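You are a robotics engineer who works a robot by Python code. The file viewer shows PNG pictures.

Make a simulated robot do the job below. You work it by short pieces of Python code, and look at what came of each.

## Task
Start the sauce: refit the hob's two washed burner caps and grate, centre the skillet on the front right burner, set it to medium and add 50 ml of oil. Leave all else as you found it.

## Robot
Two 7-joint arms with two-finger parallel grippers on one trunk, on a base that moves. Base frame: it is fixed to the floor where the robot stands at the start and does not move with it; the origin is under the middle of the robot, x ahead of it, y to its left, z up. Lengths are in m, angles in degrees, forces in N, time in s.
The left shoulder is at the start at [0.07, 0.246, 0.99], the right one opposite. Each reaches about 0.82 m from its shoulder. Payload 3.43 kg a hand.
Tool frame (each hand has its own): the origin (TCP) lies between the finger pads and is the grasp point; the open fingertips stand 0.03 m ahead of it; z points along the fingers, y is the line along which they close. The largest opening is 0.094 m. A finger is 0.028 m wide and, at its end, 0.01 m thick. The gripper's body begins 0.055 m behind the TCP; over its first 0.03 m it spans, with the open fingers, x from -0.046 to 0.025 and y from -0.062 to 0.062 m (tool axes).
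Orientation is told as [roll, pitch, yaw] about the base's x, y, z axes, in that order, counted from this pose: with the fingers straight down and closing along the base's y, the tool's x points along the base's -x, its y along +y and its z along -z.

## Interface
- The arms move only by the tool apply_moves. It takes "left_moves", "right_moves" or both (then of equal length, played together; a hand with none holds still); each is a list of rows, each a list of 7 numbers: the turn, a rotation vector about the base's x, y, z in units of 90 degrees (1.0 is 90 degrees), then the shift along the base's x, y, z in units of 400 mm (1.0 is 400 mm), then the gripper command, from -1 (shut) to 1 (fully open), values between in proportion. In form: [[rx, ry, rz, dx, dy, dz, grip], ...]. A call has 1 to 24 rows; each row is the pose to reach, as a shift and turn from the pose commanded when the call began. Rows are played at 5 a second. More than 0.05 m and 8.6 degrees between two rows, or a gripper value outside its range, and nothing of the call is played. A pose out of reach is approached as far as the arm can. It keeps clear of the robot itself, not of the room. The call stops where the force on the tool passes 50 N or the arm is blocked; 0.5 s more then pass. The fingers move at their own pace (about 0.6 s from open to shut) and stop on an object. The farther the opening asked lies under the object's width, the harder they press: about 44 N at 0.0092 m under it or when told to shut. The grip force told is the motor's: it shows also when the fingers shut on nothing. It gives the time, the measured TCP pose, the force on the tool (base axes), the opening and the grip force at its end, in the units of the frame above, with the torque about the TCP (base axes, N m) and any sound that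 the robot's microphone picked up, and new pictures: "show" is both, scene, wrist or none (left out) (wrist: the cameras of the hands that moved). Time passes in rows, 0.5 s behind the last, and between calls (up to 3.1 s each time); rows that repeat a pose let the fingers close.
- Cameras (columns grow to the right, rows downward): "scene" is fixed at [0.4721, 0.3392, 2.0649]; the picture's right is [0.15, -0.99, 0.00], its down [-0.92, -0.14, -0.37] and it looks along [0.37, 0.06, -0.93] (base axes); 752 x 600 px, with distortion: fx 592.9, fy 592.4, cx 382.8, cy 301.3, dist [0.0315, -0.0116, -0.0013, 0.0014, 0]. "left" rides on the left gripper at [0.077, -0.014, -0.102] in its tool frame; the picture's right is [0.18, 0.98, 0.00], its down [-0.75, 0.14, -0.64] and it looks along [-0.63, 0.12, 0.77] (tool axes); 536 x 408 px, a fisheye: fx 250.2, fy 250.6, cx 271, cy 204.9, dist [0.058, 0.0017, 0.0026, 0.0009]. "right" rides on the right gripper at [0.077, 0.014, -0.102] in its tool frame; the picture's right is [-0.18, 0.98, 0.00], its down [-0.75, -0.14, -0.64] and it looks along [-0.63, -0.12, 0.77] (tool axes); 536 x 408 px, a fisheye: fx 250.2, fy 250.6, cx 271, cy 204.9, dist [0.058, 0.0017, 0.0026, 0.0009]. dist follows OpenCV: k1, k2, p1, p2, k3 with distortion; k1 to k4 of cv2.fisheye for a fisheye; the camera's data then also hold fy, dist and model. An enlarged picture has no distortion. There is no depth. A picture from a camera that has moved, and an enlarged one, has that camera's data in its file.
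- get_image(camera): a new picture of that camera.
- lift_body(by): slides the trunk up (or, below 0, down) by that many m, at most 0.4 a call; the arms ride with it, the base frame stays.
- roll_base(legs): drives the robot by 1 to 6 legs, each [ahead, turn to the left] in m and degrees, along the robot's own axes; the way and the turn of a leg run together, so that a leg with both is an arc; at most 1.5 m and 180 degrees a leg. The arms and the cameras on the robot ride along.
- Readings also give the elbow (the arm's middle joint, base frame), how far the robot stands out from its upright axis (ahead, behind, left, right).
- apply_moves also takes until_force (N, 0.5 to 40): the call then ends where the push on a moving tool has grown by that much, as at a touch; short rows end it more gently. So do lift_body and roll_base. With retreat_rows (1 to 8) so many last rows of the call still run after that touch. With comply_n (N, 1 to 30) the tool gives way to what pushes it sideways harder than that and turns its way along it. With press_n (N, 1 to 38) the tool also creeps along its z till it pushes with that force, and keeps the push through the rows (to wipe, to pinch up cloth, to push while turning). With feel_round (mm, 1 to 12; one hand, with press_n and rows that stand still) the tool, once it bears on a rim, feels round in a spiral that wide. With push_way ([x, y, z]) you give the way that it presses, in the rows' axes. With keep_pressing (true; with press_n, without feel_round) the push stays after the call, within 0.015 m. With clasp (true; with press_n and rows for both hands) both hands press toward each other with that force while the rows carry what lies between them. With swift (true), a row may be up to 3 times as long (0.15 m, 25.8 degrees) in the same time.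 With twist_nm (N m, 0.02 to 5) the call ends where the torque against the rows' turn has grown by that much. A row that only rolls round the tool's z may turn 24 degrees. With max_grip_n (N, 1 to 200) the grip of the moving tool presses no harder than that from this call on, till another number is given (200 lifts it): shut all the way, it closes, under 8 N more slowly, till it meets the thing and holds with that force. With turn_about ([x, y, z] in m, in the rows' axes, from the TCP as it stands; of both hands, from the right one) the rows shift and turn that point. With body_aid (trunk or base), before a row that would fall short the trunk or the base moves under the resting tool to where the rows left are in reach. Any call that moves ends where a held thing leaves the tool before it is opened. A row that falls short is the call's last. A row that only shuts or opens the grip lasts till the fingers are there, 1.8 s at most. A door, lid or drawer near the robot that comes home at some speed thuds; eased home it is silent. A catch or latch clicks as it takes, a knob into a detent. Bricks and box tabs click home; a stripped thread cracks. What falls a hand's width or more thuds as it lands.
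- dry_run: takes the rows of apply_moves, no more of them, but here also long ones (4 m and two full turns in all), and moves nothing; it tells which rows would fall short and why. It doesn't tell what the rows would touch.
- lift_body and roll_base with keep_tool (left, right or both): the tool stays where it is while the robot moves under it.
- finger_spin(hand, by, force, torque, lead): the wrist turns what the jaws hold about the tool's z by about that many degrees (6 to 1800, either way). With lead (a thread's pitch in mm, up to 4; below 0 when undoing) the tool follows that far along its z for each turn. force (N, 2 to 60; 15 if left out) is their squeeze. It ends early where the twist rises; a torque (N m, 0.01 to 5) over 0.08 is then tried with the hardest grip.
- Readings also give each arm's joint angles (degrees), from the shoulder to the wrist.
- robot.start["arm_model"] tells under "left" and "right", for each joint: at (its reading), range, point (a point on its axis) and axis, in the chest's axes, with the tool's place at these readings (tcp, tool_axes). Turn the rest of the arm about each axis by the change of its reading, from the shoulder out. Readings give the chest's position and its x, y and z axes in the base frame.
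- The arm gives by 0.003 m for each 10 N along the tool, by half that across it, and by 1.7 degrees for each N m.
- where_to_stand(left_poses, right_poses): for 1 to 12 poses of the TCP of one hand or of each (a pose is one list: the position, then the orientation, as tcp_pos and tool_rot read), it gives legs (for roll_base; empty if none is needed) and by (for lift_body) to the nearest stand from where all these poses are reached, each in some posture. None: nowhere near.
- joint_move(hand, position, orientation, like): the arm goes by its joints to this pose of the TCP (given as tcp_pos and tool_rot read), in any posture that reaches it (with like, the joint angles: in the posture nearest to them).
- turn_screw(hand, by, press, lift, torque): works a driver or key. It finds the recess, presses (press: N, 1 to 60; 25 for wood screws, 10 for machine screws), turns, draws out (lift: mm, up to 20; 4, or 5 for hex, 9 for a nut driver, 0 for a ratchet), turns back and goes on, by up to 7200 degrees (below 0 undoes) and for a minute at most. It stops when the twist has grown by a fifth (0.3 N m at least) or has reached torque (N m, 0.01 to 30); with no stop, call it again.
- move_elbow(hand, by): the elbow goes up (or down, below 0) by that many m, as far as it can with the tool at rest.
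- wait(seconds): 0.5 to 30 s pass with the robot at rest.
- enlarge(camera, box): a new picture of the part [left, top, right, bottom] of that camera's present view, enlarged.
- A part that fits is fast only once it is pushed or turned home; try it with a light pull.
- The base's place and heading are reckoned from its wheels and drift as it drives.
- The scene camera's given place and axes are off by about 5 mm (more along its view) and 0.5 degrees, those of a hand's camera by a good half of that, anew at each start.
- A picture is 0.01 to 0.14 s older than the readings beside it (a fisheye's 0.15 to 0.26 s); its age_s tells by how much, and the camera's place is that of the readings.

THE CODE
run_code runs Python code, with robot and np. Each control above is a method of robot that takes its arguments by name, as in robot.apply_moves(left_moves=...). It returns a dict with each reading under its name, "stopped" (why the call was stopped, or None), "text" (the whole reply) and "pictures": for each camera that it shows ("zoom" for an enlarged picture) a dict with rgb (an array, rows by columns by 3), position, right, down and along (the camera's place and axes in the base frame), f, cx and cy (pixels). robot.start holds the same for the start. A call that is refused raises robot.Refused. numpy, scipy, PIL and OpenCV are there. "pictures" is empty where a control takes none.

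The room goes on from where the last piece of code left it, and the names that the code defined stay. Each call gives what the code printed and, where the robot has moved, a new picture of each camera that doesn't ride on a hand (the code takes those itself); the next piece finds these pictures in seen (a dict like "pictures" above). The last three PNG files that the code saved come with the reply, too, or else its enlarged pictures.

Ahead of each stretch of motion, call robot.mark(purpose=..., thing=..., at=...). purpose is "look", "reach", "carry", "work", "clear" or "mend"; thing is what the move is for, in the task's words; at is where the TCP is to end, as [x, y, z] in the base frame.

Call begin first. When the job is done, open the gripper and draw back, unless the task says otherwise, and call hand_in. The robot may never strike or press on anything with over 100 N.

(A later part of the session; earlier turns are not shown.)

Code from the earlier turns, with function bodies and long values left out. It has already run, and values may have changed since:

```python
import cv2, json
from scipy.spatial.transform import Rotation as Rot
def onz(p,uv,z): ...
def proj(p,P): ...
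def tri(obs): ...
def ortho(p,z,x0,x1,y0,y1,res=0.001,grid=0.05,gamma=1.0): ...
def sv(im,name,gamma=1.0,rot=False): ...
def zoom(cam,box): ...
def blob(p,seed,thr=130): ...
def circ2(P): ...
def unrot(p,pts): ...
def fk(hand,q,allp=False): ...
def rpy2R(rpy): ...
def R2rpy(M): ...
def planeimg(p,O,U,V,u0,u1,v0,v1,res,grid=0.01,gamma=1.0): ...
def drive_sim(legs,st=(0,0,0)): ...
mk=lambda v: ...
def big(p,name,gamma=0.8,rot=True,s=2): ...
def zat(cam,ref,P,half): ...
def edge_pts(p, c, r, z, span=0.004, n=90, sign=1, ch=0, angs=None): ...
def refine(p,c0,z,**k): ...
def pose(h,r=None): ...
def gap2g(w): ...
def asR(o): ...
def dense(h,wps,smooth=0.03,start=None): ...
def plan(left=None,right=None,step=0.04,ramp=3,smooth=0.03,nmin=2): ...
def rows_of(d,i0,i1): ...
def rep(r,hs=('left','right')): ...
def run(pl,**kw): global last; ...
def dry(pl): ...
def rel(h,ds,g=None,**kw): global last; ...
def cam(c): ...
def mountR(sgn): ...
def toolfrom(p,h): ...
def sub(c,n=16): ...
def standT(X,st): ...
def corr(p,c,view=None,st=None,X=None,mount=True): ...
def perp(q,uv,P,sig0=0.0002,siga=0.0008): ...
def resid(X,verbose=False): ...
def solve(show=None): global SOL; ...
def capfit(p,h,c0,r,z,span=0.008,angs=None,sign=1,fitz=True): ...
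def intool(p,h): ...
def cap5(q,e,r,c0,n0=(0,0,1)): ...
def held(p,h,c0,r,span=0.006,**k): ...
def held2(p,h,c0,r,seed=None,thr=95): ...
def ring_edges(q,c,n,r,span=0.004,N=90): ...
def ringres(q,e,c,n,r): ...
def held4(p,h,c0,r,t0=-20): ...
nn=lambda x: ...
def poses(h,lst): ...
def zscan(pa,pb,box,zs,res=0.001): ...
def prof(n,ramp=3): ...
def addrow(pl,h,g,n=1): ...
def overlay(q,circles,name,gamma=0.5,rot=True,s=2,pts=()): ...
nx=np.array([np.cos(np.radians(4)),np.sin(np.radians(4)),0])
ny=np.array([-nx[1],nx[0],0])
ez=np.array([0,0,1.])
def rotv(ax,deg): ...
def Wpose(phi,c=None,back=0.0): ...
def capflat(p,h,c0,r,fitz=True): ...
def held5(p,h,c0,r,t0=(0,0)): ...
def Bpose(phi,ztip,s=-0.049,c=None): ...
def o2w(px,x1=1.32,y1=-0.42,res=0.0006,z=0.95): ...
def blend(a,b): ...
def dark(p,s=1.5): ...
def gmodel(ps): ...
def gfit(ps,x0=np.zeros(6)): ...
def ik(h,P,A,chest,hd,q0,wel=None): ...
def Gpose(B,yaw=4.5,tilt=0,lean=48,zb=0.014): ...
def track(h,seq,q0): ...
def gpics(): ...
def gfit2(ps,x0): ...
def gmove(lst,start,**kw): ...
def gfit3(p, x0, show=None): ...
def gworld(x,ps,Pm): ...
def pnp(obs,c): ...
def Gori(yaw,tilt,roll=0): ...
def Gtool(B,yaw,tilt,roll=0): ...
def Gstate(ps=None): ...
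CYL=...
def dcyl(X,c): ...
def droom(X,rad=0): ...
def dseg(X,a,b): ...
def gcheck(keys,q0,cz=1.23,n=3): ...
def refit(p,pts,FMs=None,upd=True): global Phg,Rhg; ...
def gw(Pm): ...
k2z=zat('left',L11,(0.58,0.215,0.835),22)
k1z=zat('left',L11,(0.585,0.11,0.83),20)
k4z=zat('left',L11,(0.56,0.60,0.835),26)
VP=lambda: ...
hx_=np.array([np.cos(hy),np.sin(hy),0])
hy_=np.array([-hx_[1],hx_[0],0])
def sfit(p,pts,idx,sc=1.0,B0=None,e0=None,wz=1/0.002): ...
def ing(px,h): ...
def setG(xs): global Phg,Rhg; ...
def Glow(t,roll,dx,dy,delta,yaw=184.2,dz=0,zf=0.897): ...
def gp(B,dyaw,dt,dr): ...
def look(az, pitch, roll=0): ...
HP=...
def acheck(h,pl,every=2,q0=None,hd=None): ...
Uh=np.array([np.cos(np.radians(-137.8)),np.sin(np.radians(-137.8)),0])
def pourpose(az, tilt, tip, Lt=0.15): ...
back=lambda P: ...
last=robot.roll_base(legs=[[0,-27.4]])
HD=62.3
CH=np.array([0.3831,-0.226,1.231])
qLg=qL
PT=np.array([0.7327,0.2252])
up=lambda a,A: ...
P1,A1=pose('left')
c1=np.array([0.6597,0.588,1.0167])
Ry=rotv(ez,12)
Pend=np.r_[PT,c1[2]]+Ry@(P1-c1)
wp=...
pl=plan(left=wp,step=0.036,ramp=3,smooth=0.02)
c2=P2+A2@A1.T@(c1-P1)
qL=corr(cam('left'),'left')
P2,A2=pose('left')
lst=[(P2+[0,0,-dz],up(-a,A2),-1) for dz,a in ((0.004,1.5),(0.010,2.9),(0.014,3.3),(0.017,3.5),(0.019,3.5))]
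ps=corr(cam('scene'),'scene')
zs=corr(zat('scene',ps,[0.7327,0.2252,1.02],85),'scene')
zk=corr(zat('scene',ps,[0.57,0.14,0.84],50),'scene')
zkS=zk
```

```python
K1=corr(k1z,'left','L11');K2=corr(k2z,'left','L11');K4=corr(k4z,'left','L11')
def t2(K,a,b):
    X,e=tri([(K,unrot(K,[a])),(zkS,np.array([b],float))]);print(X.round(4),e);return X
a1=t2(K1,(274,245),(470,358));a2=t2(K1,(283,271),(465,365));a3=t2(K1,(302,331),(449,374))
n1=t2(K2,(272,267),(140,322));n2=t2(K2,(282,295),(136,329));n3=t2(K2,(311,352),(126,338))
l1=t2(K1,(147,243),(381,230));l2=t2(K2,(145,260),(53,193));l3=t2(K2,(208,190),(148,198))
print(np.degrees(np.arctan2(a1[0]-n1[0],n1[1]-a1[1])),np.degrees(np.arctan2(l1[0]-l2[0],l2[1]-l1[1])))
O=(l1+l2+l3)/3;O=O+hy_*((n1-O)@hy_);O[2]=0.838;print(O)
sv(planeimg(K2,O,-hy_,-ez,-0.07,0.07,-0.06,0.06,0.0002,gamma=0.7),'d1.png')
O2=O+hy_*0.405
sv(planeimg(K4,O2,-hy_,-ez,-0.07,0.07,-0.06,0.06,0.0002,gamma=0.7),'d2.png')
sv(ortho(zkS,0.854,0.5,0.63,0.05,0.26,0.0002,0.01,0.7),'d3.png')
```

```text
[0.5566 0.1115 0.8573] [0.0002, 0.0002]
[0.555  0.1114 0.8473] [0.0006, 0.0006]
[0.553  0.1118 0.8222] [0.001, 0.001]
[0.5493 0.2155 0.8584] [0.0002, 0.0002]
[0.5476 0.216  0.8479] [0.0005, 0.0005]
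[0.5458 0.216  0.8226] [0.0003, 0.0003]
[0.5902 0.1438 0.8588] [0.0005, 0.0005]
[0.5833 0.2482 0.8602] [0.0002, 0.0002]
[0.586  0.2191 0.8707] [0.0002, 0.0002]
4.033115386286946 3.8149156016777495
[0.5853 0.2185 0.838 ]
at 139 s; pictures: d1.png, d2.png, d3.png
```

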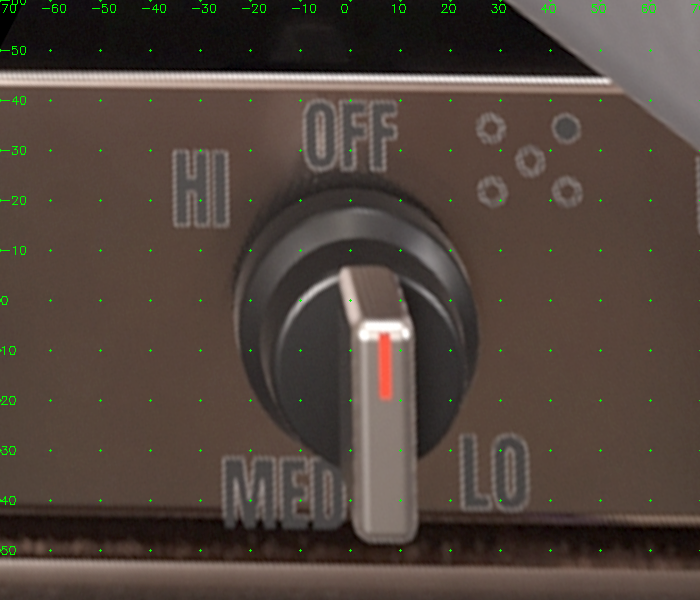

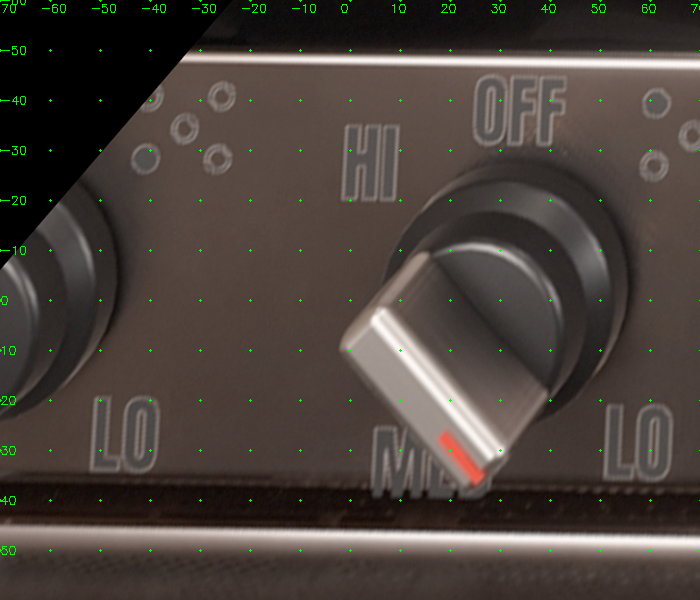

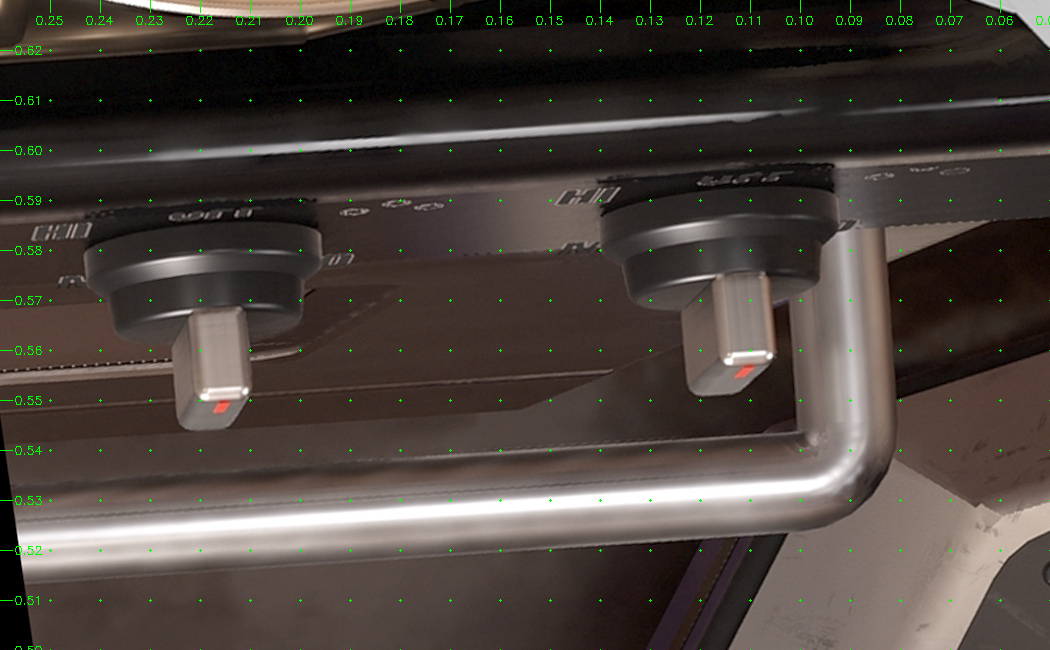

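```python
l4=t2(K2,(229,377),(58,228))
Ak=look(4.0,6.0);ak=Ak[:,2];Fk=np.array([0.5549,0.1116,0.840]);Pk=Fk-0.015*ak
Uh2=rotv(ez,12)@Uh
CYL['pan']=(PT[0],PT[1],0.126,1.015)
for k in ('h1','h2'): CYL.pop(k,None)
Hs=np.array([np.r_[PT,0]+Uh2*r+ez*(1.01+(r-0.148)*0.23) for r in np.linspace(0.13,0.33,21)])
def hcheck(h,pl,q0=None,ch=None):
    d=pl[h];q=np.array(q0 if q0 is not None else last[h+'_joint angles'])
    for i in range(len(d['P'])):
        q,err,pts=ik(h,d['P'][i],d['A'][i],CH if ch is None else ch,HD,q)
        X=HP@d['A'][i].T+d['P'][i];arm=np.vstack([np.linspace(pts[3],pts[5],8),pts[6]])
        dh=np.linalg.norm(X[:,None]-Hs[None],axis=2).min()-0.014;da=np.linalg.norm(arm[:,None]-Hs[None],axis=2).min()-0.014-0.055
        print(i,d['P'][i].round(3),'e%.0f'%err,q.round(0),'el',pts[3].round(2),'wr',pts[5].round(2),'handle %.3f arm %.3f pan %.3f'%(dh,da,dcyl(X,CYL['pan']).min()))
    return q
print(HP.min(0),HP.max(0),len(HP))
P0,A0=pose('left');A0b=up(-1.2,A0)
for roll in (0,-180):
    wp=[(P0-0.055*A0b[:,2],A0b,0.0),([0.535,0.125,1.065],look(45,52,roll*0.1),0.0),([0.49,0.15,0.97],look(25,40,roll*0.4),-0.1),([0.485,0.125,0.87],look(10,18,roll*0.8),-0.2),(Pk-0.04*ak,look(4,6,roll),-0.2)]
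    pl=plan(left=wp,step=0.045,ramp=2,smooth=0.02);dry(pl);hcheck('left',pl)
```

```text
[0.5774 0.2414 0.8048] [0.0006, 0.0006]
[-0.046 -0.06  -0.125] [0.095 0.06  0.03 ] 20
rows 14 left hand would fall short: row 6, 7, 8, 9, 12, 13, 14 (row 6: joint 4 at its end (1 is at the shoulder); short by 0.02 m and 4.0 degrees; another posture of the arm reaches the last pose; with body_aid the robot looks for a place from which the rows are in reach)
0 [0.625 0.068 1.036] e0 [  99.    6.   78.  120.  -89. -106.  -37.] el [0.33 0.21 1.27] wr [ 0.56 -0.02  1.19] handle 0.039 arm 0.036 pan 0.046
1 [0.606 0.06  1.063] e0 [ 102.    9.   81.  125.  -83. -108.  -36.] el [0.32 0.21 1.29] wr [ 0.54 -0.03  1.22] handle 0.041 arm 0.059 pan 0.069
2 [0.574 0.089 1.064] e0 [ 101.   20.   80.  133.  -90. -104.  -44.] el [0.26 0.23 1.28] wr [0.5  0.   1.22] handle 0.000 arm 0.070 pan 0.063
3 [0.542 0.119 1.065] e0 [ 99.  33.  80. 139. -97. -99. -55.] el [0.2  0.24 1.27] wr [0.46 0.04 1.21] handle 0.020 arm 0.096 pan 0.064
4 [0.523 0.132 1.04 ] e0 [  95.   42.   75.  144. -113.  -90.  -65.] el [0.15 0.24 1.24] wr [0.43 0.05 1.18] handle 0.036 arm 0.100 pan 0.066
5 [0.509 0.14  1.009] e7 [ 104.   44.   57.  144. -132.  -72.  -68.] el [0.14 0.23 1.27] wr [0.4  0.07 1.14] handle 0.054 arm 0.106 pan 0.077
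6 [0.494 0.148 0.978] e3 [ 104.   50.   46.  144. -154.  -60.  -70.] el [0.11 0.23 1.26] wr [0.37 0.09 1.1 ] handle 0.081 arm 0.127 pan 0.091
7 [0.489 0.145 0.949] e0 [  43.   65.   95.  142. -164.  -51. -106.] el [0.02 0.16 1.12] wr [0.35 0.09 1.06] handle 0.100 arm 0.142 pan 0.102
8 [0.488 0.138 0.921] e0 [  -7.   55.  138.  137. -164.  -36. -142.] el [-0.    0.05  1.05] wr [0.33 0.09 1.01] handle 0.118 arm 0.157 pan 0.107
9 [0.486 0.131 0.892] e0 [ -15.   52.  142.  130. -164.  -18. -159.] el [-0.01  0.03  1.04] wr [0.32 0.09 0.97] handle 0.140 arm 0.179 pan 0.104
10 [0.487 0.123 0.867] e0 [ -12.   52.  137.  122. -164.   -1. -170.] el [-0.    0.03  1.04] wr [0.31 0.09 0.92] handle 0.156 arm 0.201 pan 0.100
11 [0.496 0.113 0.853] e16 [  -3.   53.  126.  115. -164.   10. -172.] el [0.01 0.06 1.04] wr [0.31 0.1  0.9 ] handle 0.165 arm 0.209 pan 0.091
12 [0.5   0.109 0.847] e26 [   2.   53.  121.  113. -164.   15. -172.] el [0.02 0.07 1.04] wr [0.32 0.11 0.89] handle 0.169 arm 0.211 pan 0.087
13 [0.5   0.108 0.846] e28 [   3.   53.  120.  112. -164.   16. -172.] el [0.02 0.07 1.04] wr [0.32 0.11 0.88] handle 0.169 arm 0.212 pan 0.087
rows 25 left hand would fall short: row 7, 8, 9 (row 7: joint 4 at its end (1 is at the shoulder); short by 0.007 m and 3.0 degrees; another posture of the arm reaches the last pose; with body_aid the robot looks for a place from which the rows are in reach)
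0 [0.625 0.068 1.036] e0 [  99.    6.   78.  120.  -88. -106.  -37.] el [0.33 0.21 1.27] wr [ 0.56 -0.02  1.19] handle 0.039 arm 0.036 pan 0.046
1 [0.605 0.06  1.063] e0 [ 102.    9.   81.  125.  -83. -108.  -34.] el [0.32 0.21 1.29] wr [ 0.54 -0.03  1.22] handle 0.040 arm 0.059 pan 0.068
2 [0.572 0.091 1.064] e0 [ 101.   21.   81.  133.  -90. -104.  -35.] el [0.26 0.23 1.28] wr [0.5  0.   1.22] handle 0.006 arm 0.072 pan 0.060
3 [0.54  0.12  1.065] e0 [ 99.  34.  80. 139. -97. -99. -39.] el [0.19 0.24 1.26] wr [0.46 0.04 1.21] handle 0.025 arm 0.098 pan 0.061
4 [0.528 0.129 1.05 ] e0 [  95.   40.   79.  142. -105.  -93.  -38.] el [0.16 0.24 1.24] wr [0.44 0.05 1.2 ] handle 0.034 arm 0.102 pan 0.057
5 [0.52  0.133 1.034] e0 [  90.   45.   78.  144. -115.  -87.  -35.] el [0.14 0.24 1.23] wr [0.42 0.06 1.18] handle 0.040 arm 0.104 pan 0.052
6 [0.512 0.138 1.017] e4 [  95.   48.   68.  144. -124.  -76.  -29.] el [0.12 0.23 1.24] wr [0.41 0.07 1.16] handle 0.050 arm 0.107 pan 0.050
7 [0.504 0.142 1.   ] e5 [ 101.   49.   57.  144. -136.  -67.  -20.] el [0.12 0.23 1.25] wr [0.39 0.08 1.13] handle 0.061 arm 0.114 pan 0.053
8 [0.496 0.147 0.983] e4 [ 101.   52.   51.  144. -149.  -61.  -11.] el [0.1  0.22 1.25] wr [0.37 0.09 1.11] handle 0.075 arm 0.125 pan 0.059
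9 [0.49  0.149 0.967] e0 [  95.   56.   51.  144. -159.  -56.   -5.] el [0.08 0.22 1.23] wr [0.36 0.09 1.09] handle 0.087 arm 0.136 pan 0.066
10 [0.489 0.147 0.956] e0 [  87.   60.   55.  142. -164.  -51.   -3.] el [0.06 0.21 1.21] wr [0.35 0.09 1.07] handle 0.092 arm 0.141 pan 0.069
11 [0.489 0.144 0.945] e0 [  57.   66.   82.  141. -164.  -46.  -13.] el [0.03 0.17 1.15] wr [0.34 0.1  1.06] handle 0.098 arm 0.147 pan 0.072
12 [0.488 0.141 0.934] e0 [  31.   66.  105.  139. -164.  -41.  -19.] el [0.01 0.14 1.11] wr [0.34 0.1  1.04] handle 0.105 arm 0.153 pan 0.074
13 [0.488 0.138 0.923] e0 [  14.   64.  119.  137. -164.  -34.  -23.] el [0.   0.11 1.09] wr [0.33 0.1  1.02] handle 0.113 arm 0.160 pan 0.076
14 [0.487 0.135 0.912] e0 [   3.   61.  128.  134. -164.  -28.  -25.] el [-0.    0.09  1.07] wr [0.32 0.1  1.  ] handle 0.122 arm 0.167 pan 0.079
15 [0.487 0.133 0.9  ] e0 [  -4.   58.  133.  131. -164.  -22.  -26.] el [-0.01  0.07  1.06] wr [0.32 0.1  0.98] handle 0.132 arm 0.175 pan 0.082
16 [0.486 0.13  0.889] e0 [  -8.   56.  136.  128. -164.  -15.  -26.] el [-0.01  0.05  1.05] wr [0.31 0.1  0.96] handle 0.142 arm 0.183 pan 0.086
17 [0.485 0.127 0.878] e0 [ -12.   54.  138.  125. -164.   -9.  -25.] el [-0.01  0.04  1.04] wr [0.31 0.1  0.94] handle 0.154 arm 0.192 pan 0.090
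18 [0.486 0.124 0.869] e0 [ -13.   52.  137.  122. -162.   -3.  -24.] el [-0.    0.03  1.04] wr [0.31 0.09 0.93] handle 0.164 arm 0.200 pan 0.093
19 [0.489 0.12  0.864] e0 [  -9.   53.  133.  120. -160.    2.  -22.] el [0.   0.04 1.04] wr [0.31 0.1  0.91] handle 0.169 arm 0.204 pan 0.092
20 [0.492 0.117 0.859] e0 [  -6.   53.  129.  117. -158.    8.  -18.] el [0.   0.05 1.04] wr [0.31 0.1  0.9 ] handle 0.175 arm 0.209 pan 0.090
21 [0.495 0.113 0.854] e0 [  -3.   53.  125.  114. -157.   13.  -14.] el [0.01 0.06 1.04] wr [0.31 0.1  0.89] handle 0.176 arm 0.213 pan 0.089
22 [0.499 0.11  0.849] e0 [  -0.   52.  121.  111. -157.   19.  -10.] el [0.02 0.06 1.03] wr [0.31 0.1  0.87] handle 0.172 arm 0.218 pan 0.088
23 [0.5   0.108 0.846] e0 [   1.   51.  120.  110. -157.   21.   -8.] el [0.02 0.06 1.03] wr [0.31 0.09 0.87] handle 0.170 arm 0.220 pan 0.087
24 [0.5   0.108 0.846] e0 [   1.   51.  119.  110. -157.   22.   -7.] el [0.02 0.06 1.03] wr [0.31 0.09 0.87] handle 0.169 arm 0.220 pan 0.087
at 139 s; pictures: scene
```

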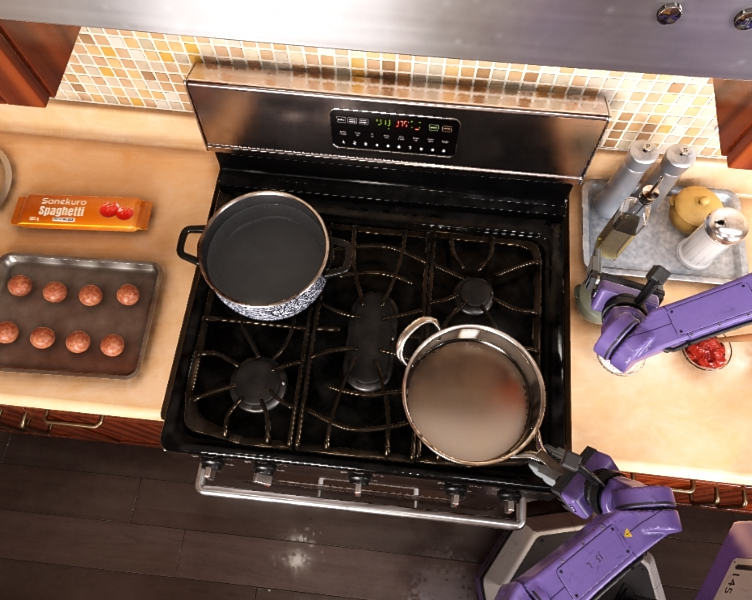

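```python
roll=-180
g1=gap2g(0.05);g2=gap2g(0.034)
wp=[(P0-0.035*A0b[:,2]+[0,0,0.006],A0b,g1),(P0+[-0.03,-0.005,0.062],look(52,56,-15),g1),([0.545,0.145,1.075],look(44,62,-40),g1),([0.515,0.16,0.96],look(30,60,-75),g2),([0.497,0.135,0.875],look(16,42,-120),g2),(Pk-0.03*ak,look(4,6,roll),g2)]
pl=plan(left=wp,step=0.049,ramp=1,smooth=0.02);dry(pl);q=hcheck('left',pl)
for ro in (-180,-230,-280,-338):
    q,e,pts=ik('left',Pk,look(4,6,ro),CH,HD,q);print(q.round(0),e,pts[3].round(2))
```

```text
rows 21 every row is in reach
0 [0.619 0.063 1.055] e0 [ 101.    7.   80.  121.  -84. -107.  -35.] el [0.33 0.21 1.28] wr [ 0.56 -0.03  1.21] handle 0.044 arm 0.055 pan 0.058
1 [0.607 0.07  1.073] e0 [ 103.   11.   82.  124.  -82. -106.  -29.] el [0.3  0.21 1.29] wr [ 0.54 -0.02  1.23] handle 0.044 arm 0.073 pan 0.064
2 [0.588 0.091 1.079] e0 [ 102.   19.   84.  127.  -82. -103.  -27.] el [0.27 0.23 1.29] wr [0.52 0.01 1.24] handle 0.033 arm 0.089 pan 0.063
3 [0.563 0.122 1.077] e0 [ 100.   29.   85.  130.  -83. -100.  -29.] el [0.22 0.24 1.27] wr [0.5  0.05 1.24] handle 0.035 arm 0.109 pan 0.056
4 [0.542 0.146 1.065] e0 [ 96.  37.  85. 132. -86. -95. -29.] el [0.18 0.24 1.26] wr [0.48 0.09 1.23] handle 0.050 arm 0.123 pan 0.047
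5 [0.532 0.152 1.025] e0 [ 90.  41.  82. 134. -96. -89. -25.] el [0.16 0.24 1.23] wr [0.46 0.1  1.19] handle 0.048 arm 0.108 pan 0.022
6 [0.521 0.157 0.984] e0 [  83.   45.   80.  134. -107.  -82.  -22.] el [0.14 0.23 1.2 ] wr [0.44 0.11 1.15] handle 0.062 arm 0.101 pan 0.028
7 [0.514 0.158 0.953] e0 [  77.   49.   78.  134. -117.  -75.  -18.] el [0.12 0.23 1.18] wr [0.43 0.11 1.12] handle 0.070 arm 0.104 pan 0.036
8 [0.51  0.153 0.935] e0 [  72.   52.   78.  134. -126.  -68.  -13.] el [0.1  0.22 1.16] wr [0.41 0.11 1.09] handle 0.079 arm 0.110 pan 0.041
9 [0.506 0.147 0.917] e0 [  66.   55.   78.  134. -137.  -61.   -8.] el [0.08 0.21 1.15] wr [0.39 0.11 1.07] handle 0.090 arm 0.118 pan 0.047
10 [0.502 0.142 0.899] e0 [  60.   57.   79.  133. -148.  -54.   -1.] el [0.07 0.19 1.13] wr [0.38 0.1  1.04] handle 0.103 arm 0.128 pan 0.054
11 [0.498 0.137 0.881] e0 [  52.   58.   81.  131. -160.  -48.    7.] el [0.06 0.18 1.12] wr [0.37 0.1  1.01] handle 0.119 arm 0.141 pan 0.061
12 [0.498 0.133 0.872] e0 [  36.   59.   95.  130. -164.  -40.    5.] el [0.04 0.15 1.09] wr [0.36 0.1  0.99] handle 0.130 arm 0.152 pan 0.065
13 [0.5   0.129 0.869] e0 [  24.   59.  106.  128. -164.  -32.    1.] el [0.03 0.13 1.08] wr [0.35 0.1  0.98] handle 0.140 arm 0.161 pan 0.066
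14 [0.502 0.126 0.865] e0 [  15.   58.  113.  125. -164.  -23.   -1.] el [0.02 0.11 1.06] wr [0.34 0.11 0.96] handle 0.151 arm 0.171 pan 0.068
15 [0.503 0.123 0.861] e0 [  10.   57.  118.  123. -164.  -15.   -2.] el [0.02 0.1  1.06] wr [0.33 0.11 0.95] handle 0.160 arm 0.180 pan 0.070
16 [0.505 0.119 0.857] e0 [   6.   55.  120.  120. -164.   -6.   -2.] el [0.02 0.08 1.05] wr [0.33 0.11 0.93] handle 0.165 arm 0.189 pan 0.071
17 [0.507 0.116 0.853] e0 [   3.   53.  122.  116. -163.    2.   -3.] el [0.02 0.07 1.04] wr [0.32 0.11 0.91] handle 0.168 arm 0.197 pan 0.073
18 [0.508 0.112 0.849] e0 [   1.   51.  122.  113. -163.   10.   -3.] el [0.02 0.07 1.03] wr [0.32 0.1  0.89] handle 0.169 arm 0.205 pan 0.075
19 [0.51  0.109 0.845] e0 [   0.   49.  122.  109. -163.   18.   -2.] el [0.03 0.06 1.02] wr [0.32 0.1  0.87] handle 0.168 arm 0.213 pan 0.077
20 [0.51  0.108 0.845] e0 [  -0.   49.  122.  109. -163.   20.   -2.] el [0.03 0.06 1.02] wr [0.32 0.1  0.86] handle 0.167 arm 0.214 pan 0.077
[   3.   44.  120.  105. -163.   17.   -1.] 0.00023886675218036816 [0.05 0.06 1.  ]
[  11.   46.  111.  105. -144.   20.   32.] 0.0016653117852503463 [0.05 0.08 1.02]
[  19.   48.  101.  105. -130.   25.   70.] 0.0022535552121285265 [0.06 0.11 1.03]
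[  29.   48.   90.  105. -120.   31.  120.] 0.0030636126438880126 [0.07 0.13 1.04]
at 139 s; pictures: scene
```

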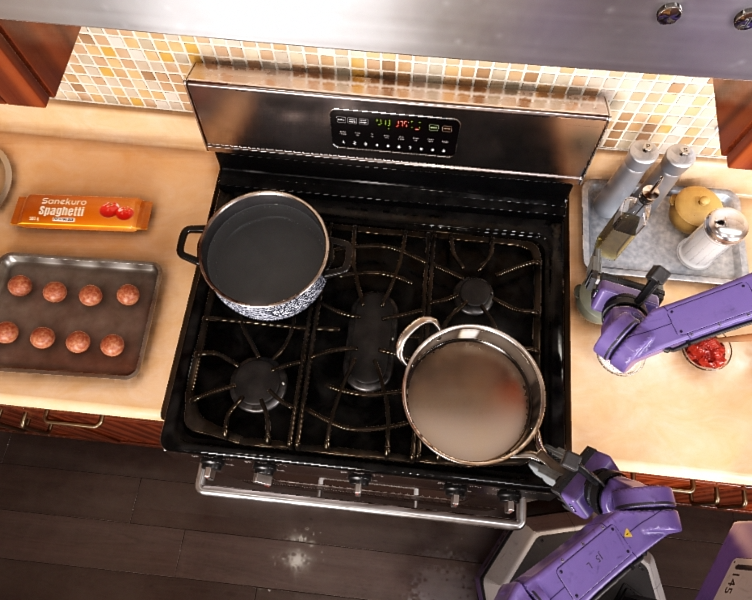

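```python
P0,A0=pose('left');A0b=up(-1.5,A0)
robot.mark(purpose='clear',thing='skillet',at=[float(x) for x in P0+[-0.03,-0.005,0.064]])
r=run(poses('left',[(P0,A0b,-1),(P0,A0b,g1)]))
P0,A0=pose('left')
wp=[(P0-0.035*A0[:,2]+[0,0,0.006],A0,g1),(P0+[-0.03,-0.007,0.066],look(52,56,-15),g1),([0.538,0.145,1.078],look(44,63,-40),g2),([0.507,0.16,0.96],look(30,61,-75),g2),([0.495,0.135,0.875],look(16,42,-120),g2),(Pk-0.035*ak,look(4,6,roll),g2)]
pl=plan(left=wp,step=0.047,ramp=2,smooth=0.02)
txt=robot.dry_run(left_moves=rows_of(pl['left'],0,24))['text'];print(len(pl['left']['P']),txt)
if 'every row is in reach' in txt and abs(r['left_ft_force'][2])<4:
    robot.mark(purpose='reach',thing='front right burner knob',at=[float(x) for x in Pk])
    r=run(pl)
    qL=corr(cam('left'),'left');big(qL,'l0.png',0.7,rot=True)
ps=corr(cam('scene'),'scene');zs=corr(zat('scene',ps,[0.7327,0.2252,1.02],85),'scene')
overlay(zs,[(np.r_[PT,1.014],0.1254,(0,255,0))],'z1.png',0.8,False,1)
```

```text
rows 2
t 139.3 stopped: None
  left [0.633, 0.0793, 1.0167] [0.0, 33.8, -125.3] F [0.1, -0.8, 0.7] M [0.0, 0.01, -0.02] gap 0.0503 0.1 q [96.0, 6.6, 77.0, 116.4, -91.3, -102.5, -41.1] el [0.3268, 0.2121, 1.2546]
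  | left joints allow a turn about the tool's z of: [130.0, -210.0]
  | trunk travel left (down, up): [-0.812, 0.028]
23 every row is in reach
rows 23
t 144.3 stopped: None
  left [0.5056, 0.1089, 0.8478] [2.7, -83.7, 1.5] F [-0.3, -0.1, 0.4] M [0.01, -0.01, 0.0] gap 0.0343 0.0 q [6.8, 52.0, 113.0, 109.5, -147.1, 22.6, -16.2] el [0.0272, 0.0799, 1.0356]
  | left joints allow a turn about the tool's z of: [170.0, -220.0]
  | trunk travel left (down, up): [-0.812, 0.028]
at 144 s; pictures: scene, l0.png, z1.png
```

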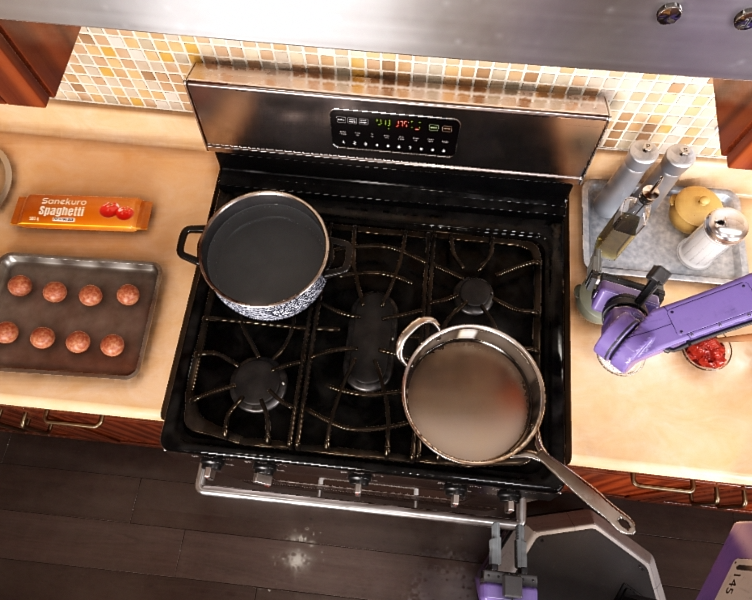

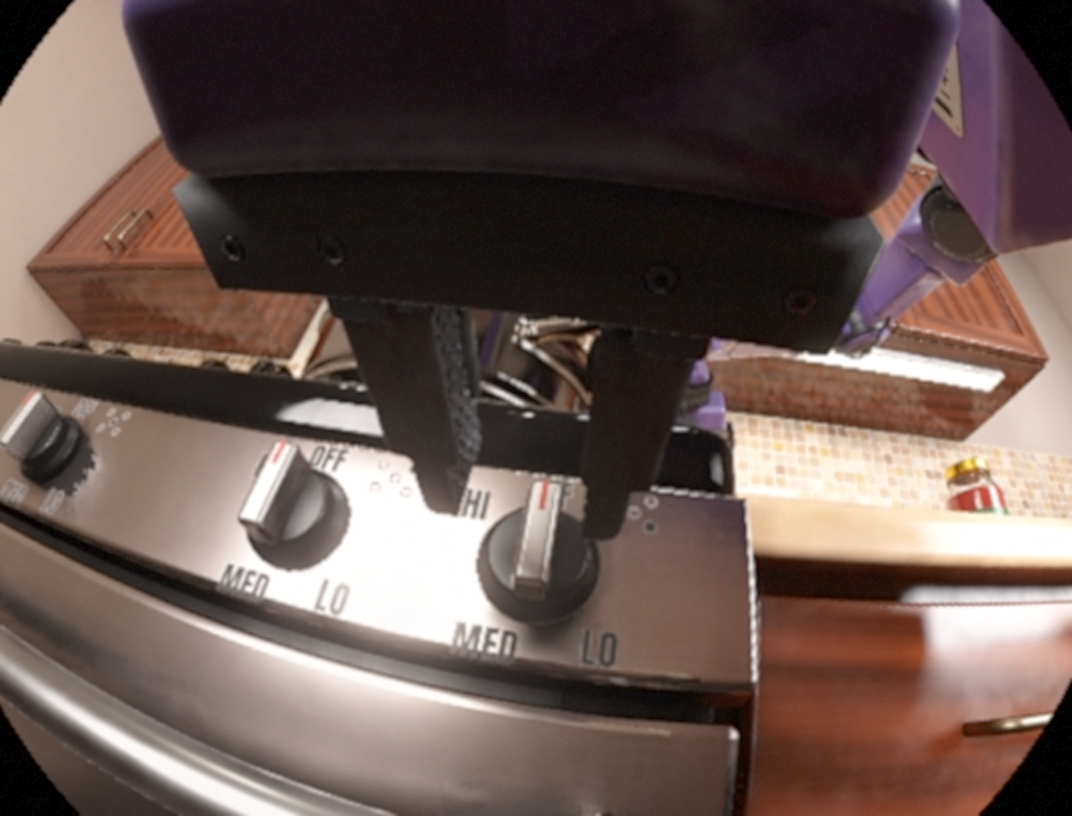

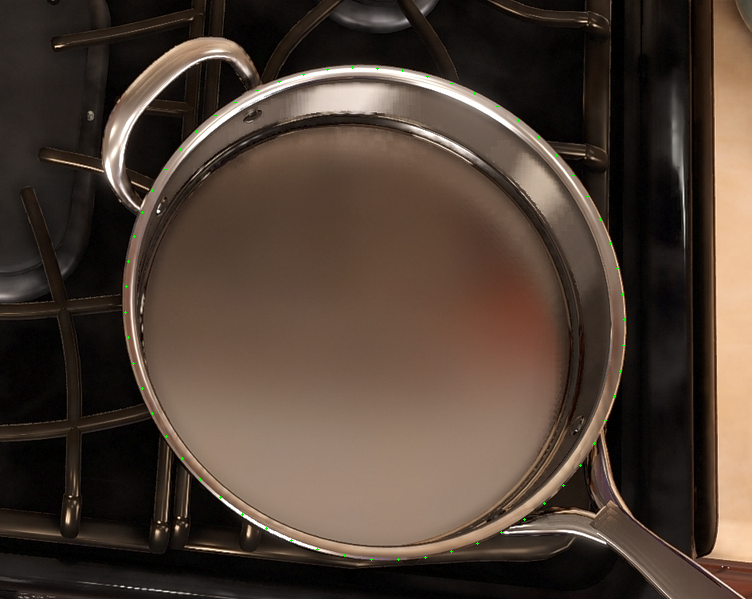

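```python
zk=corr(zat('left',qL,Fk+0.02*ak,70),'left');sv(zk,'z1.png',0.8,True)
upk=np.cross(ak,np.cross(ez,ak));upk/=np.linalg.norm(upk);rk=np.cross(ak,upk);print(upk,rk)
sv(planeimg(zk,Fk,rk,-upk,-0.05,0.05,-0.04,0.04,0.000125,gamma=0.8),'d1.png')
sv(planeimg(zk,Fk+0.0365*ak,rk,-upk,-0.06,0.06,-0.05,0.05,0.00016,gamma=0.8),'d2.png')
P0,A0=pose('left');print(A0.T@(Fk-P0),A0.T@ak,A0.T@upk)
```

```text
[0.1043 0.0073 0.9945] [ 0.0698 -0.9976  0.    ]
[ 0.0023 -0.0009  0.0499] [-0.0051 -0.0037  1.    ] [-1.      0.0048 -0.0051]
at 144 s; pictures: z1.png, d1.png, d2.png
```

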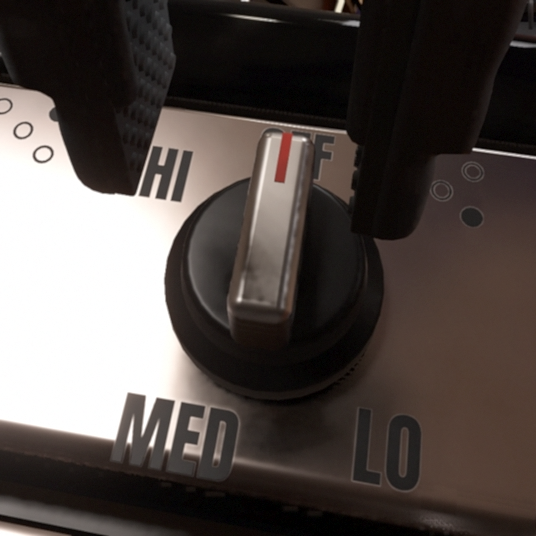

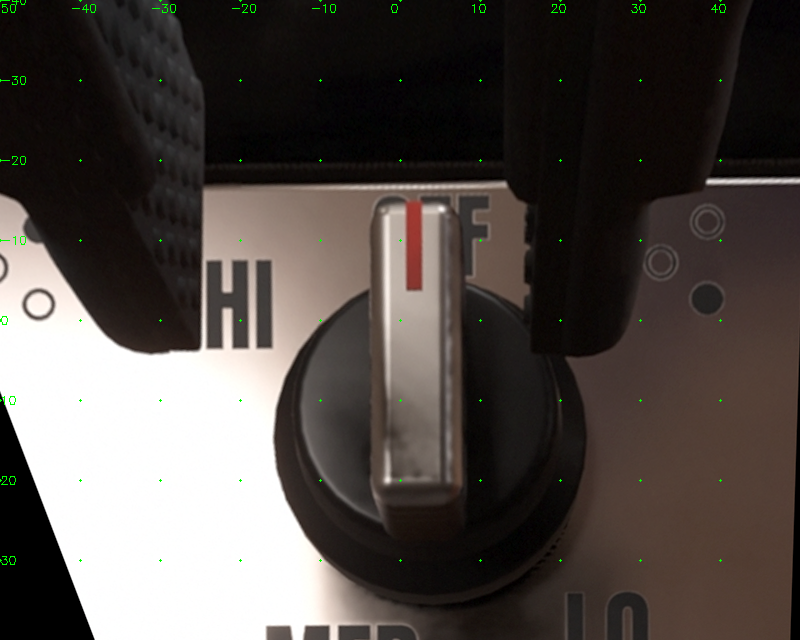

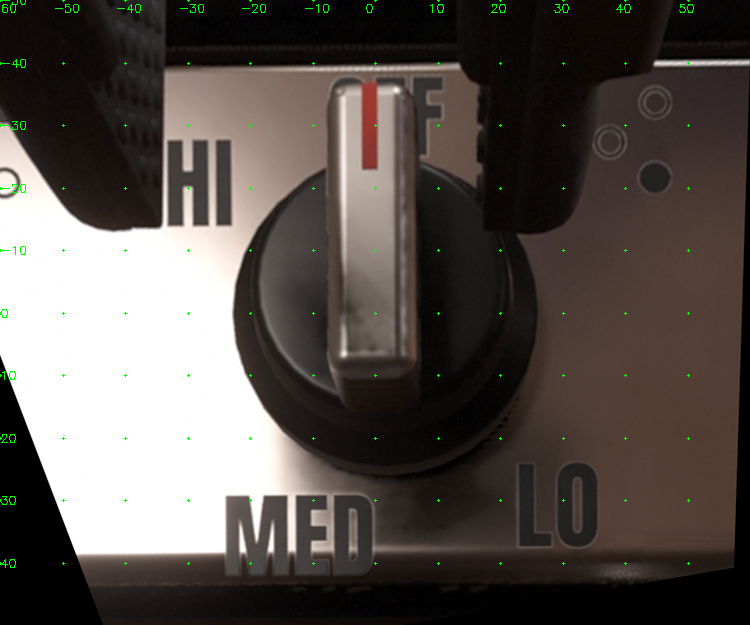

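```python
Fk2=Fk+0.002*rk-0.0025*upk;Pk=Fk2-0.0145*ak
Ak0=look(4,6,-180)
robot.mark(purpose='reach',thing='front right burner knob',at=[float(x) for x in Pk])
lst=[(Pk-0.024*ak,Ak0,gap2g(0.03)),(Pk-0.011*ak,Ak0,gap2g(0.027)),(Pk-0.003*ak,Ak0,gap2g(0.024)),(Pk,Ak0,gap2g(0.024))]
r=run(poses('left',lst))
r=rel('left',[[0,0,0]],-1,max_grip_n=30)
qL=corr(cam('left'),'left');zk=corr(zat('left',qL,Fk+0.02*ak,80),'left');sv(zk,'z1.png',0.7,True);zk0=zk
ps=corr(cam('scene'),'scene');zs=corr(zat('scene',ps,[0.56,0.11,0.84],50),'scene');sv(zs,'z2.png',0.7)
```

```text
rows 4
t 145.5 stopped: None
  left [0.5397, 0.1093, 0.8365] [-1.2, -84.1, 5.3] F [0.2, 0.8, -0.1] M [-0.01, 0.02, 0.02] gap 0.024 0.2 q [13.4, 46.1, 107.1, 104.4, -139.2, 22.8, -22.5] el [0.0547, 0.0939, 1.0171]
  | left joints allow a turn about the tool's z of: [170.0, -220.0]
  | trunk travel left (down, up): [-0.812, 0.028]
t 146.3 stopped: None
  left [0.5397, 0.1094, 0.8364] [-0.9, -84.2, 4.9] F [-0.8, -0.3, -0.2] M [0.0, -0.01, -0.06] gap 0.012 27.8 q [13.7, 46.2, 106.8, 104.3, -139.4, 22.9, -22.3] el [0.0579, 0.0949, 1.0215]
  | left_mean force: [-0.4, -0.05, -0.12]
  | right_mean force: [0.05, 0.01, 0.19]
  | left joints allow a turn about the tool's z of: [170.0, -220.0]
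  | trunk travel left (down, up): [-0.812, 0.028]
at 146 s; pictures: scene, z1.png, z2.png
```

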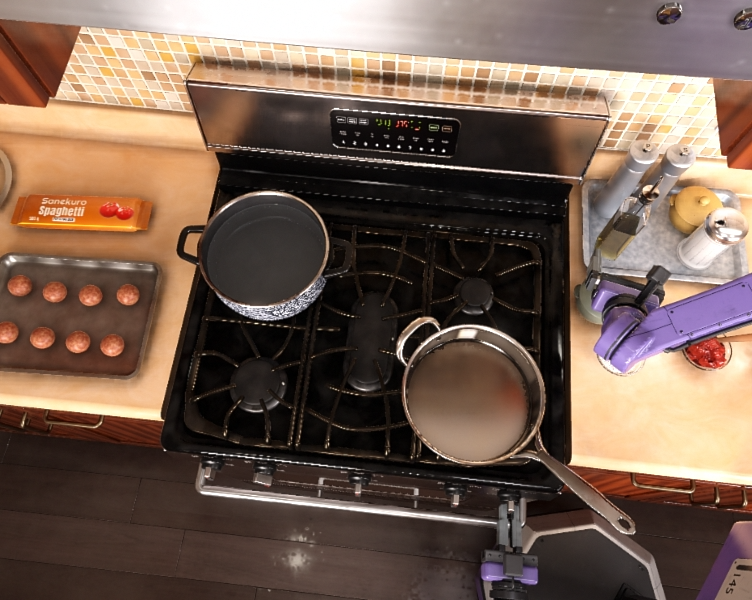

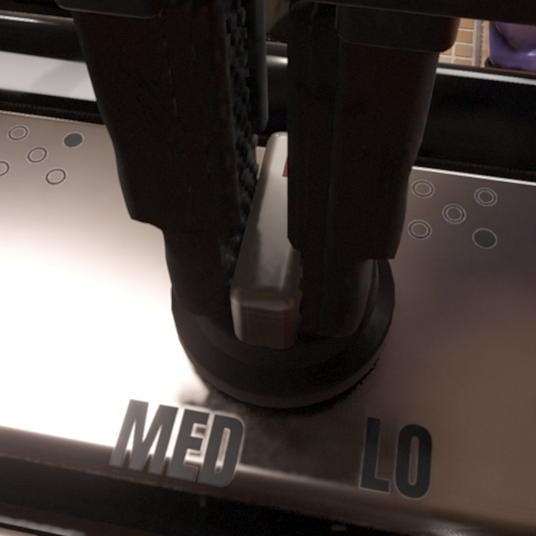

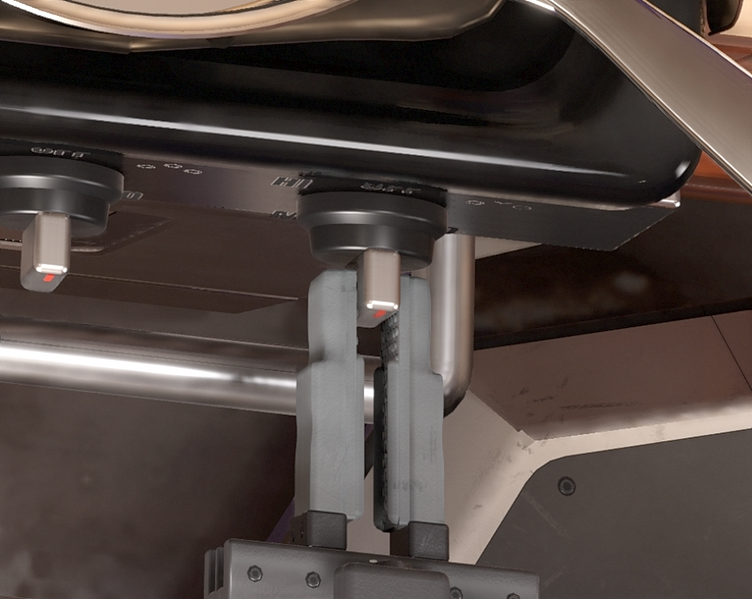

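```python
Pt,At=toolfrom(zk0,'left') if False else pose('left')
print(At.T@(Fk2-Pt))
sv(planeimg(zk0,Pt+0.0165*At[:,2],-At[:,1],At[:,0],-0.04,0.04,-0.035,0.035,0.000125,gamma=0.6),'d1.png')
sv(planeimg(zk0,Pt+0.053*At[:,2],-At[:,1],At[:,0],-0.06,0.06,-0.05,0.05,0.00016,gamma=0.6),'d2.png')
```

```text
[-0.0026 -0.0009  0.0149]
at 146 s; pictures: d1.png, d2.png
```

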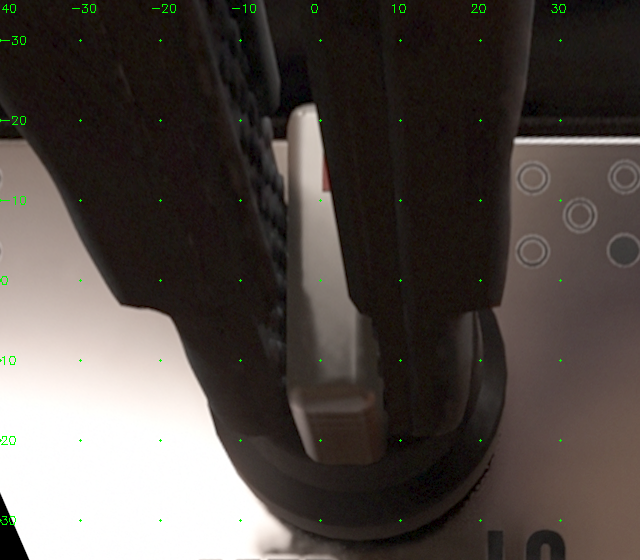

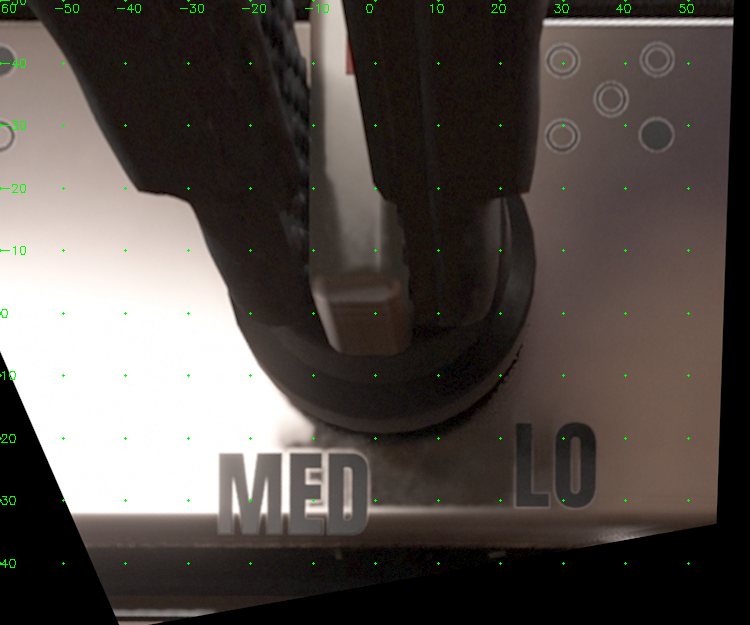

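```python
Pt,At=pose('left');Pk0,Ak00=Pt.copy(),At.copy();zt=At[:,2]
robot.mark(purpose='work',thing='front right burner knob',at=[float(x) for x in Pt])
angs=[0,0,0,4,12,20,28,36,44,52,52,52,52]
rows=[[float(v) for v in -zt*a/90]+[0,0,0,-1] for a in angs]
last=robot.apply_moves(left_moves=rows,press_n=12,twist_nm=0.6,turn_about=[float(v) for v in -0.0035*At[:,0]]);rep(last,('left',))
P,A=pose('left');print('turn',np.degrees(Rot.from_matrix(Ak00.T@A).as_rotvec()),'in',(P-Pk0)@zt)
qL=corr(cam('left'),'left');big(qL,'l0.png',0.7)
ps=corr(cam('scene'),'scene');zs=corr(zat('scene',ps,[0.56,0.11,0.84],50),'scene');sv(zs,'z2.png',0.7)
```

```text
t 149.2 stopped: None
  left [0.54, 0.1049, 0.8388] [-83.0, -37.9, 89.5] F [-12.0, -2.0, 2.0] M [0.0, 0.0, -0.03] gap 0.012 28.2 q [25.9, 47.3, 92.2, 104.4, -123.6, 30.0, 15.9] el [0.0716, 0.1252, 1.0408]
  | left_mean force: [-11.28, -1.63, 2.89]
  | right_mean force: [-0.1, -0.04, -0.22]
  | left joints allow a turn about the tool's z of: [220.0, -170.0]
  | trunk travel left (down, up): [-0.812, 0.028]
turn [  0.2959  -0.1791 -51.7825] in -0.0002567026040864164
at 149 s; pictures: scene, l0.png, z2.png
```

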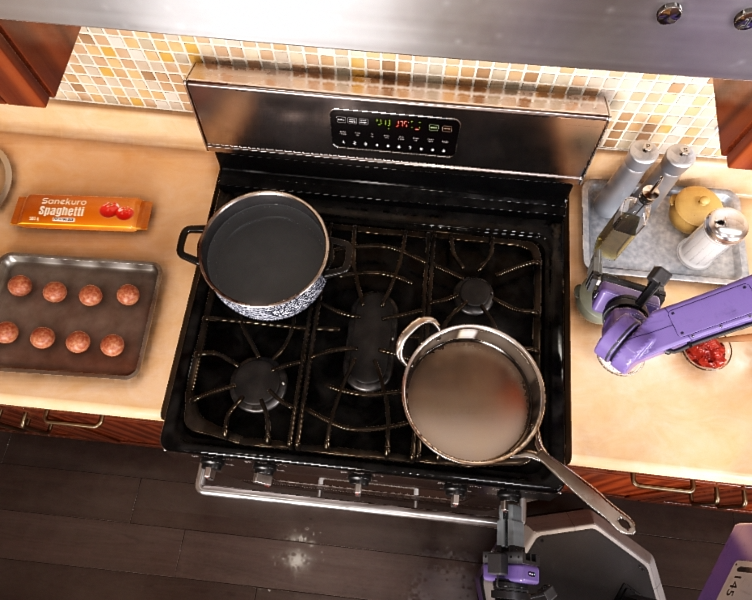

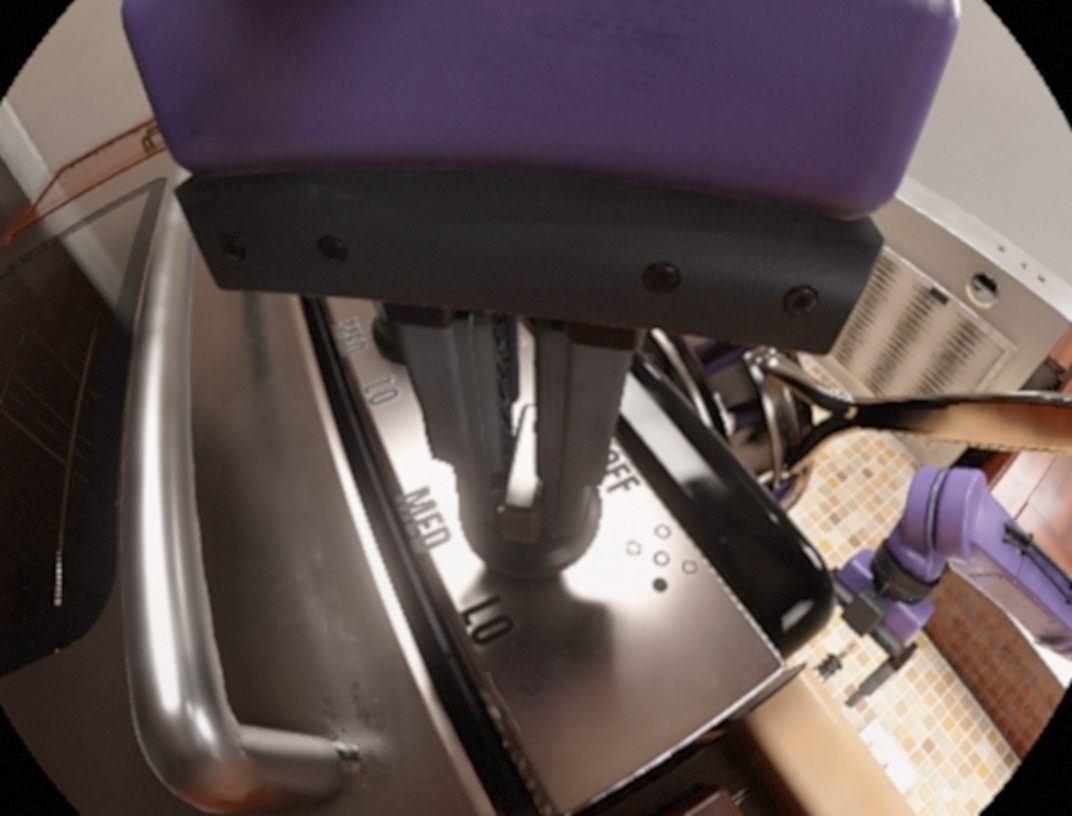

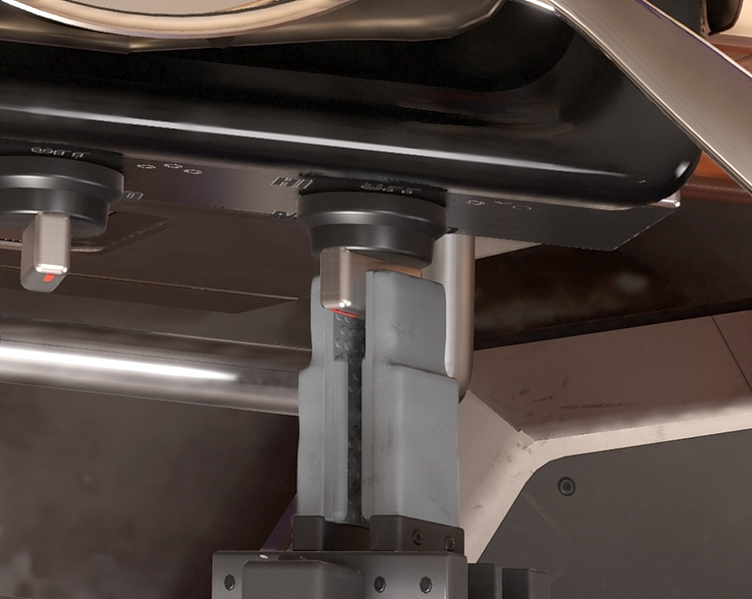

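```python
zHI=corr(zat('scene',ps,[0.7327,0.2252,0.98],100),'scene');sv(zHI,'z1.png',0.5)
Pt,At=pose('left');zt=At[:,2]
angs=np.r_[np.linspace(0,102,14)[1:],105.3]
rows=[[float(v) for v in -zt*a/90]+[float(v) for v in -zt*0.002*min(1,(i+1)/2)/0.4]+[-1] for i,a in enumerate(angs)]
last=robot.apply_moves(left_moves=rows,twist_nm=0.6,turn_about=[float(v) for v in -0.0035*At[:,0]]);rep(last,('left',))
P,A=pose('left');print('turn',np.degrees(Rot.from_matrix(Ak00.T@A).as_rotvec()),'in',(P-Pk0)@zt)
qL=corr(cam('left'),'left');big(qL,'l0.png',0.7,rot=False)
ps=corr(cam('scene'),'scene');zs=corr(zat('scene',ps,[0.56,0.11,0.84],50),'scene');sv(zs,'z2.png',0.7)
```

```text
t 152.5 stopped: None
  left [0.5404, 0.1075, 0.8438] [-75.1, 66.7, 107.3] F [-7.0, -1.2, -0.6] M [0.05, 0.24, 0.18] gap 0.012 28.8 q [42.4, 46.7, 73.7, 105.7, -111.5, 39.5, 112.4] el [0.0931, 0.1657, 1.0625]
  | left joints allow a turn about the tool's z of: [330.0, -60.0]
  | trunk travel left (down, up): [-0.812, 0.028]
turn [   0.0639    0.5952 -157.2677] in -0.00014218559358730712
at 152 s; pictures: scene, z1.png, l0.png, z2.png
```

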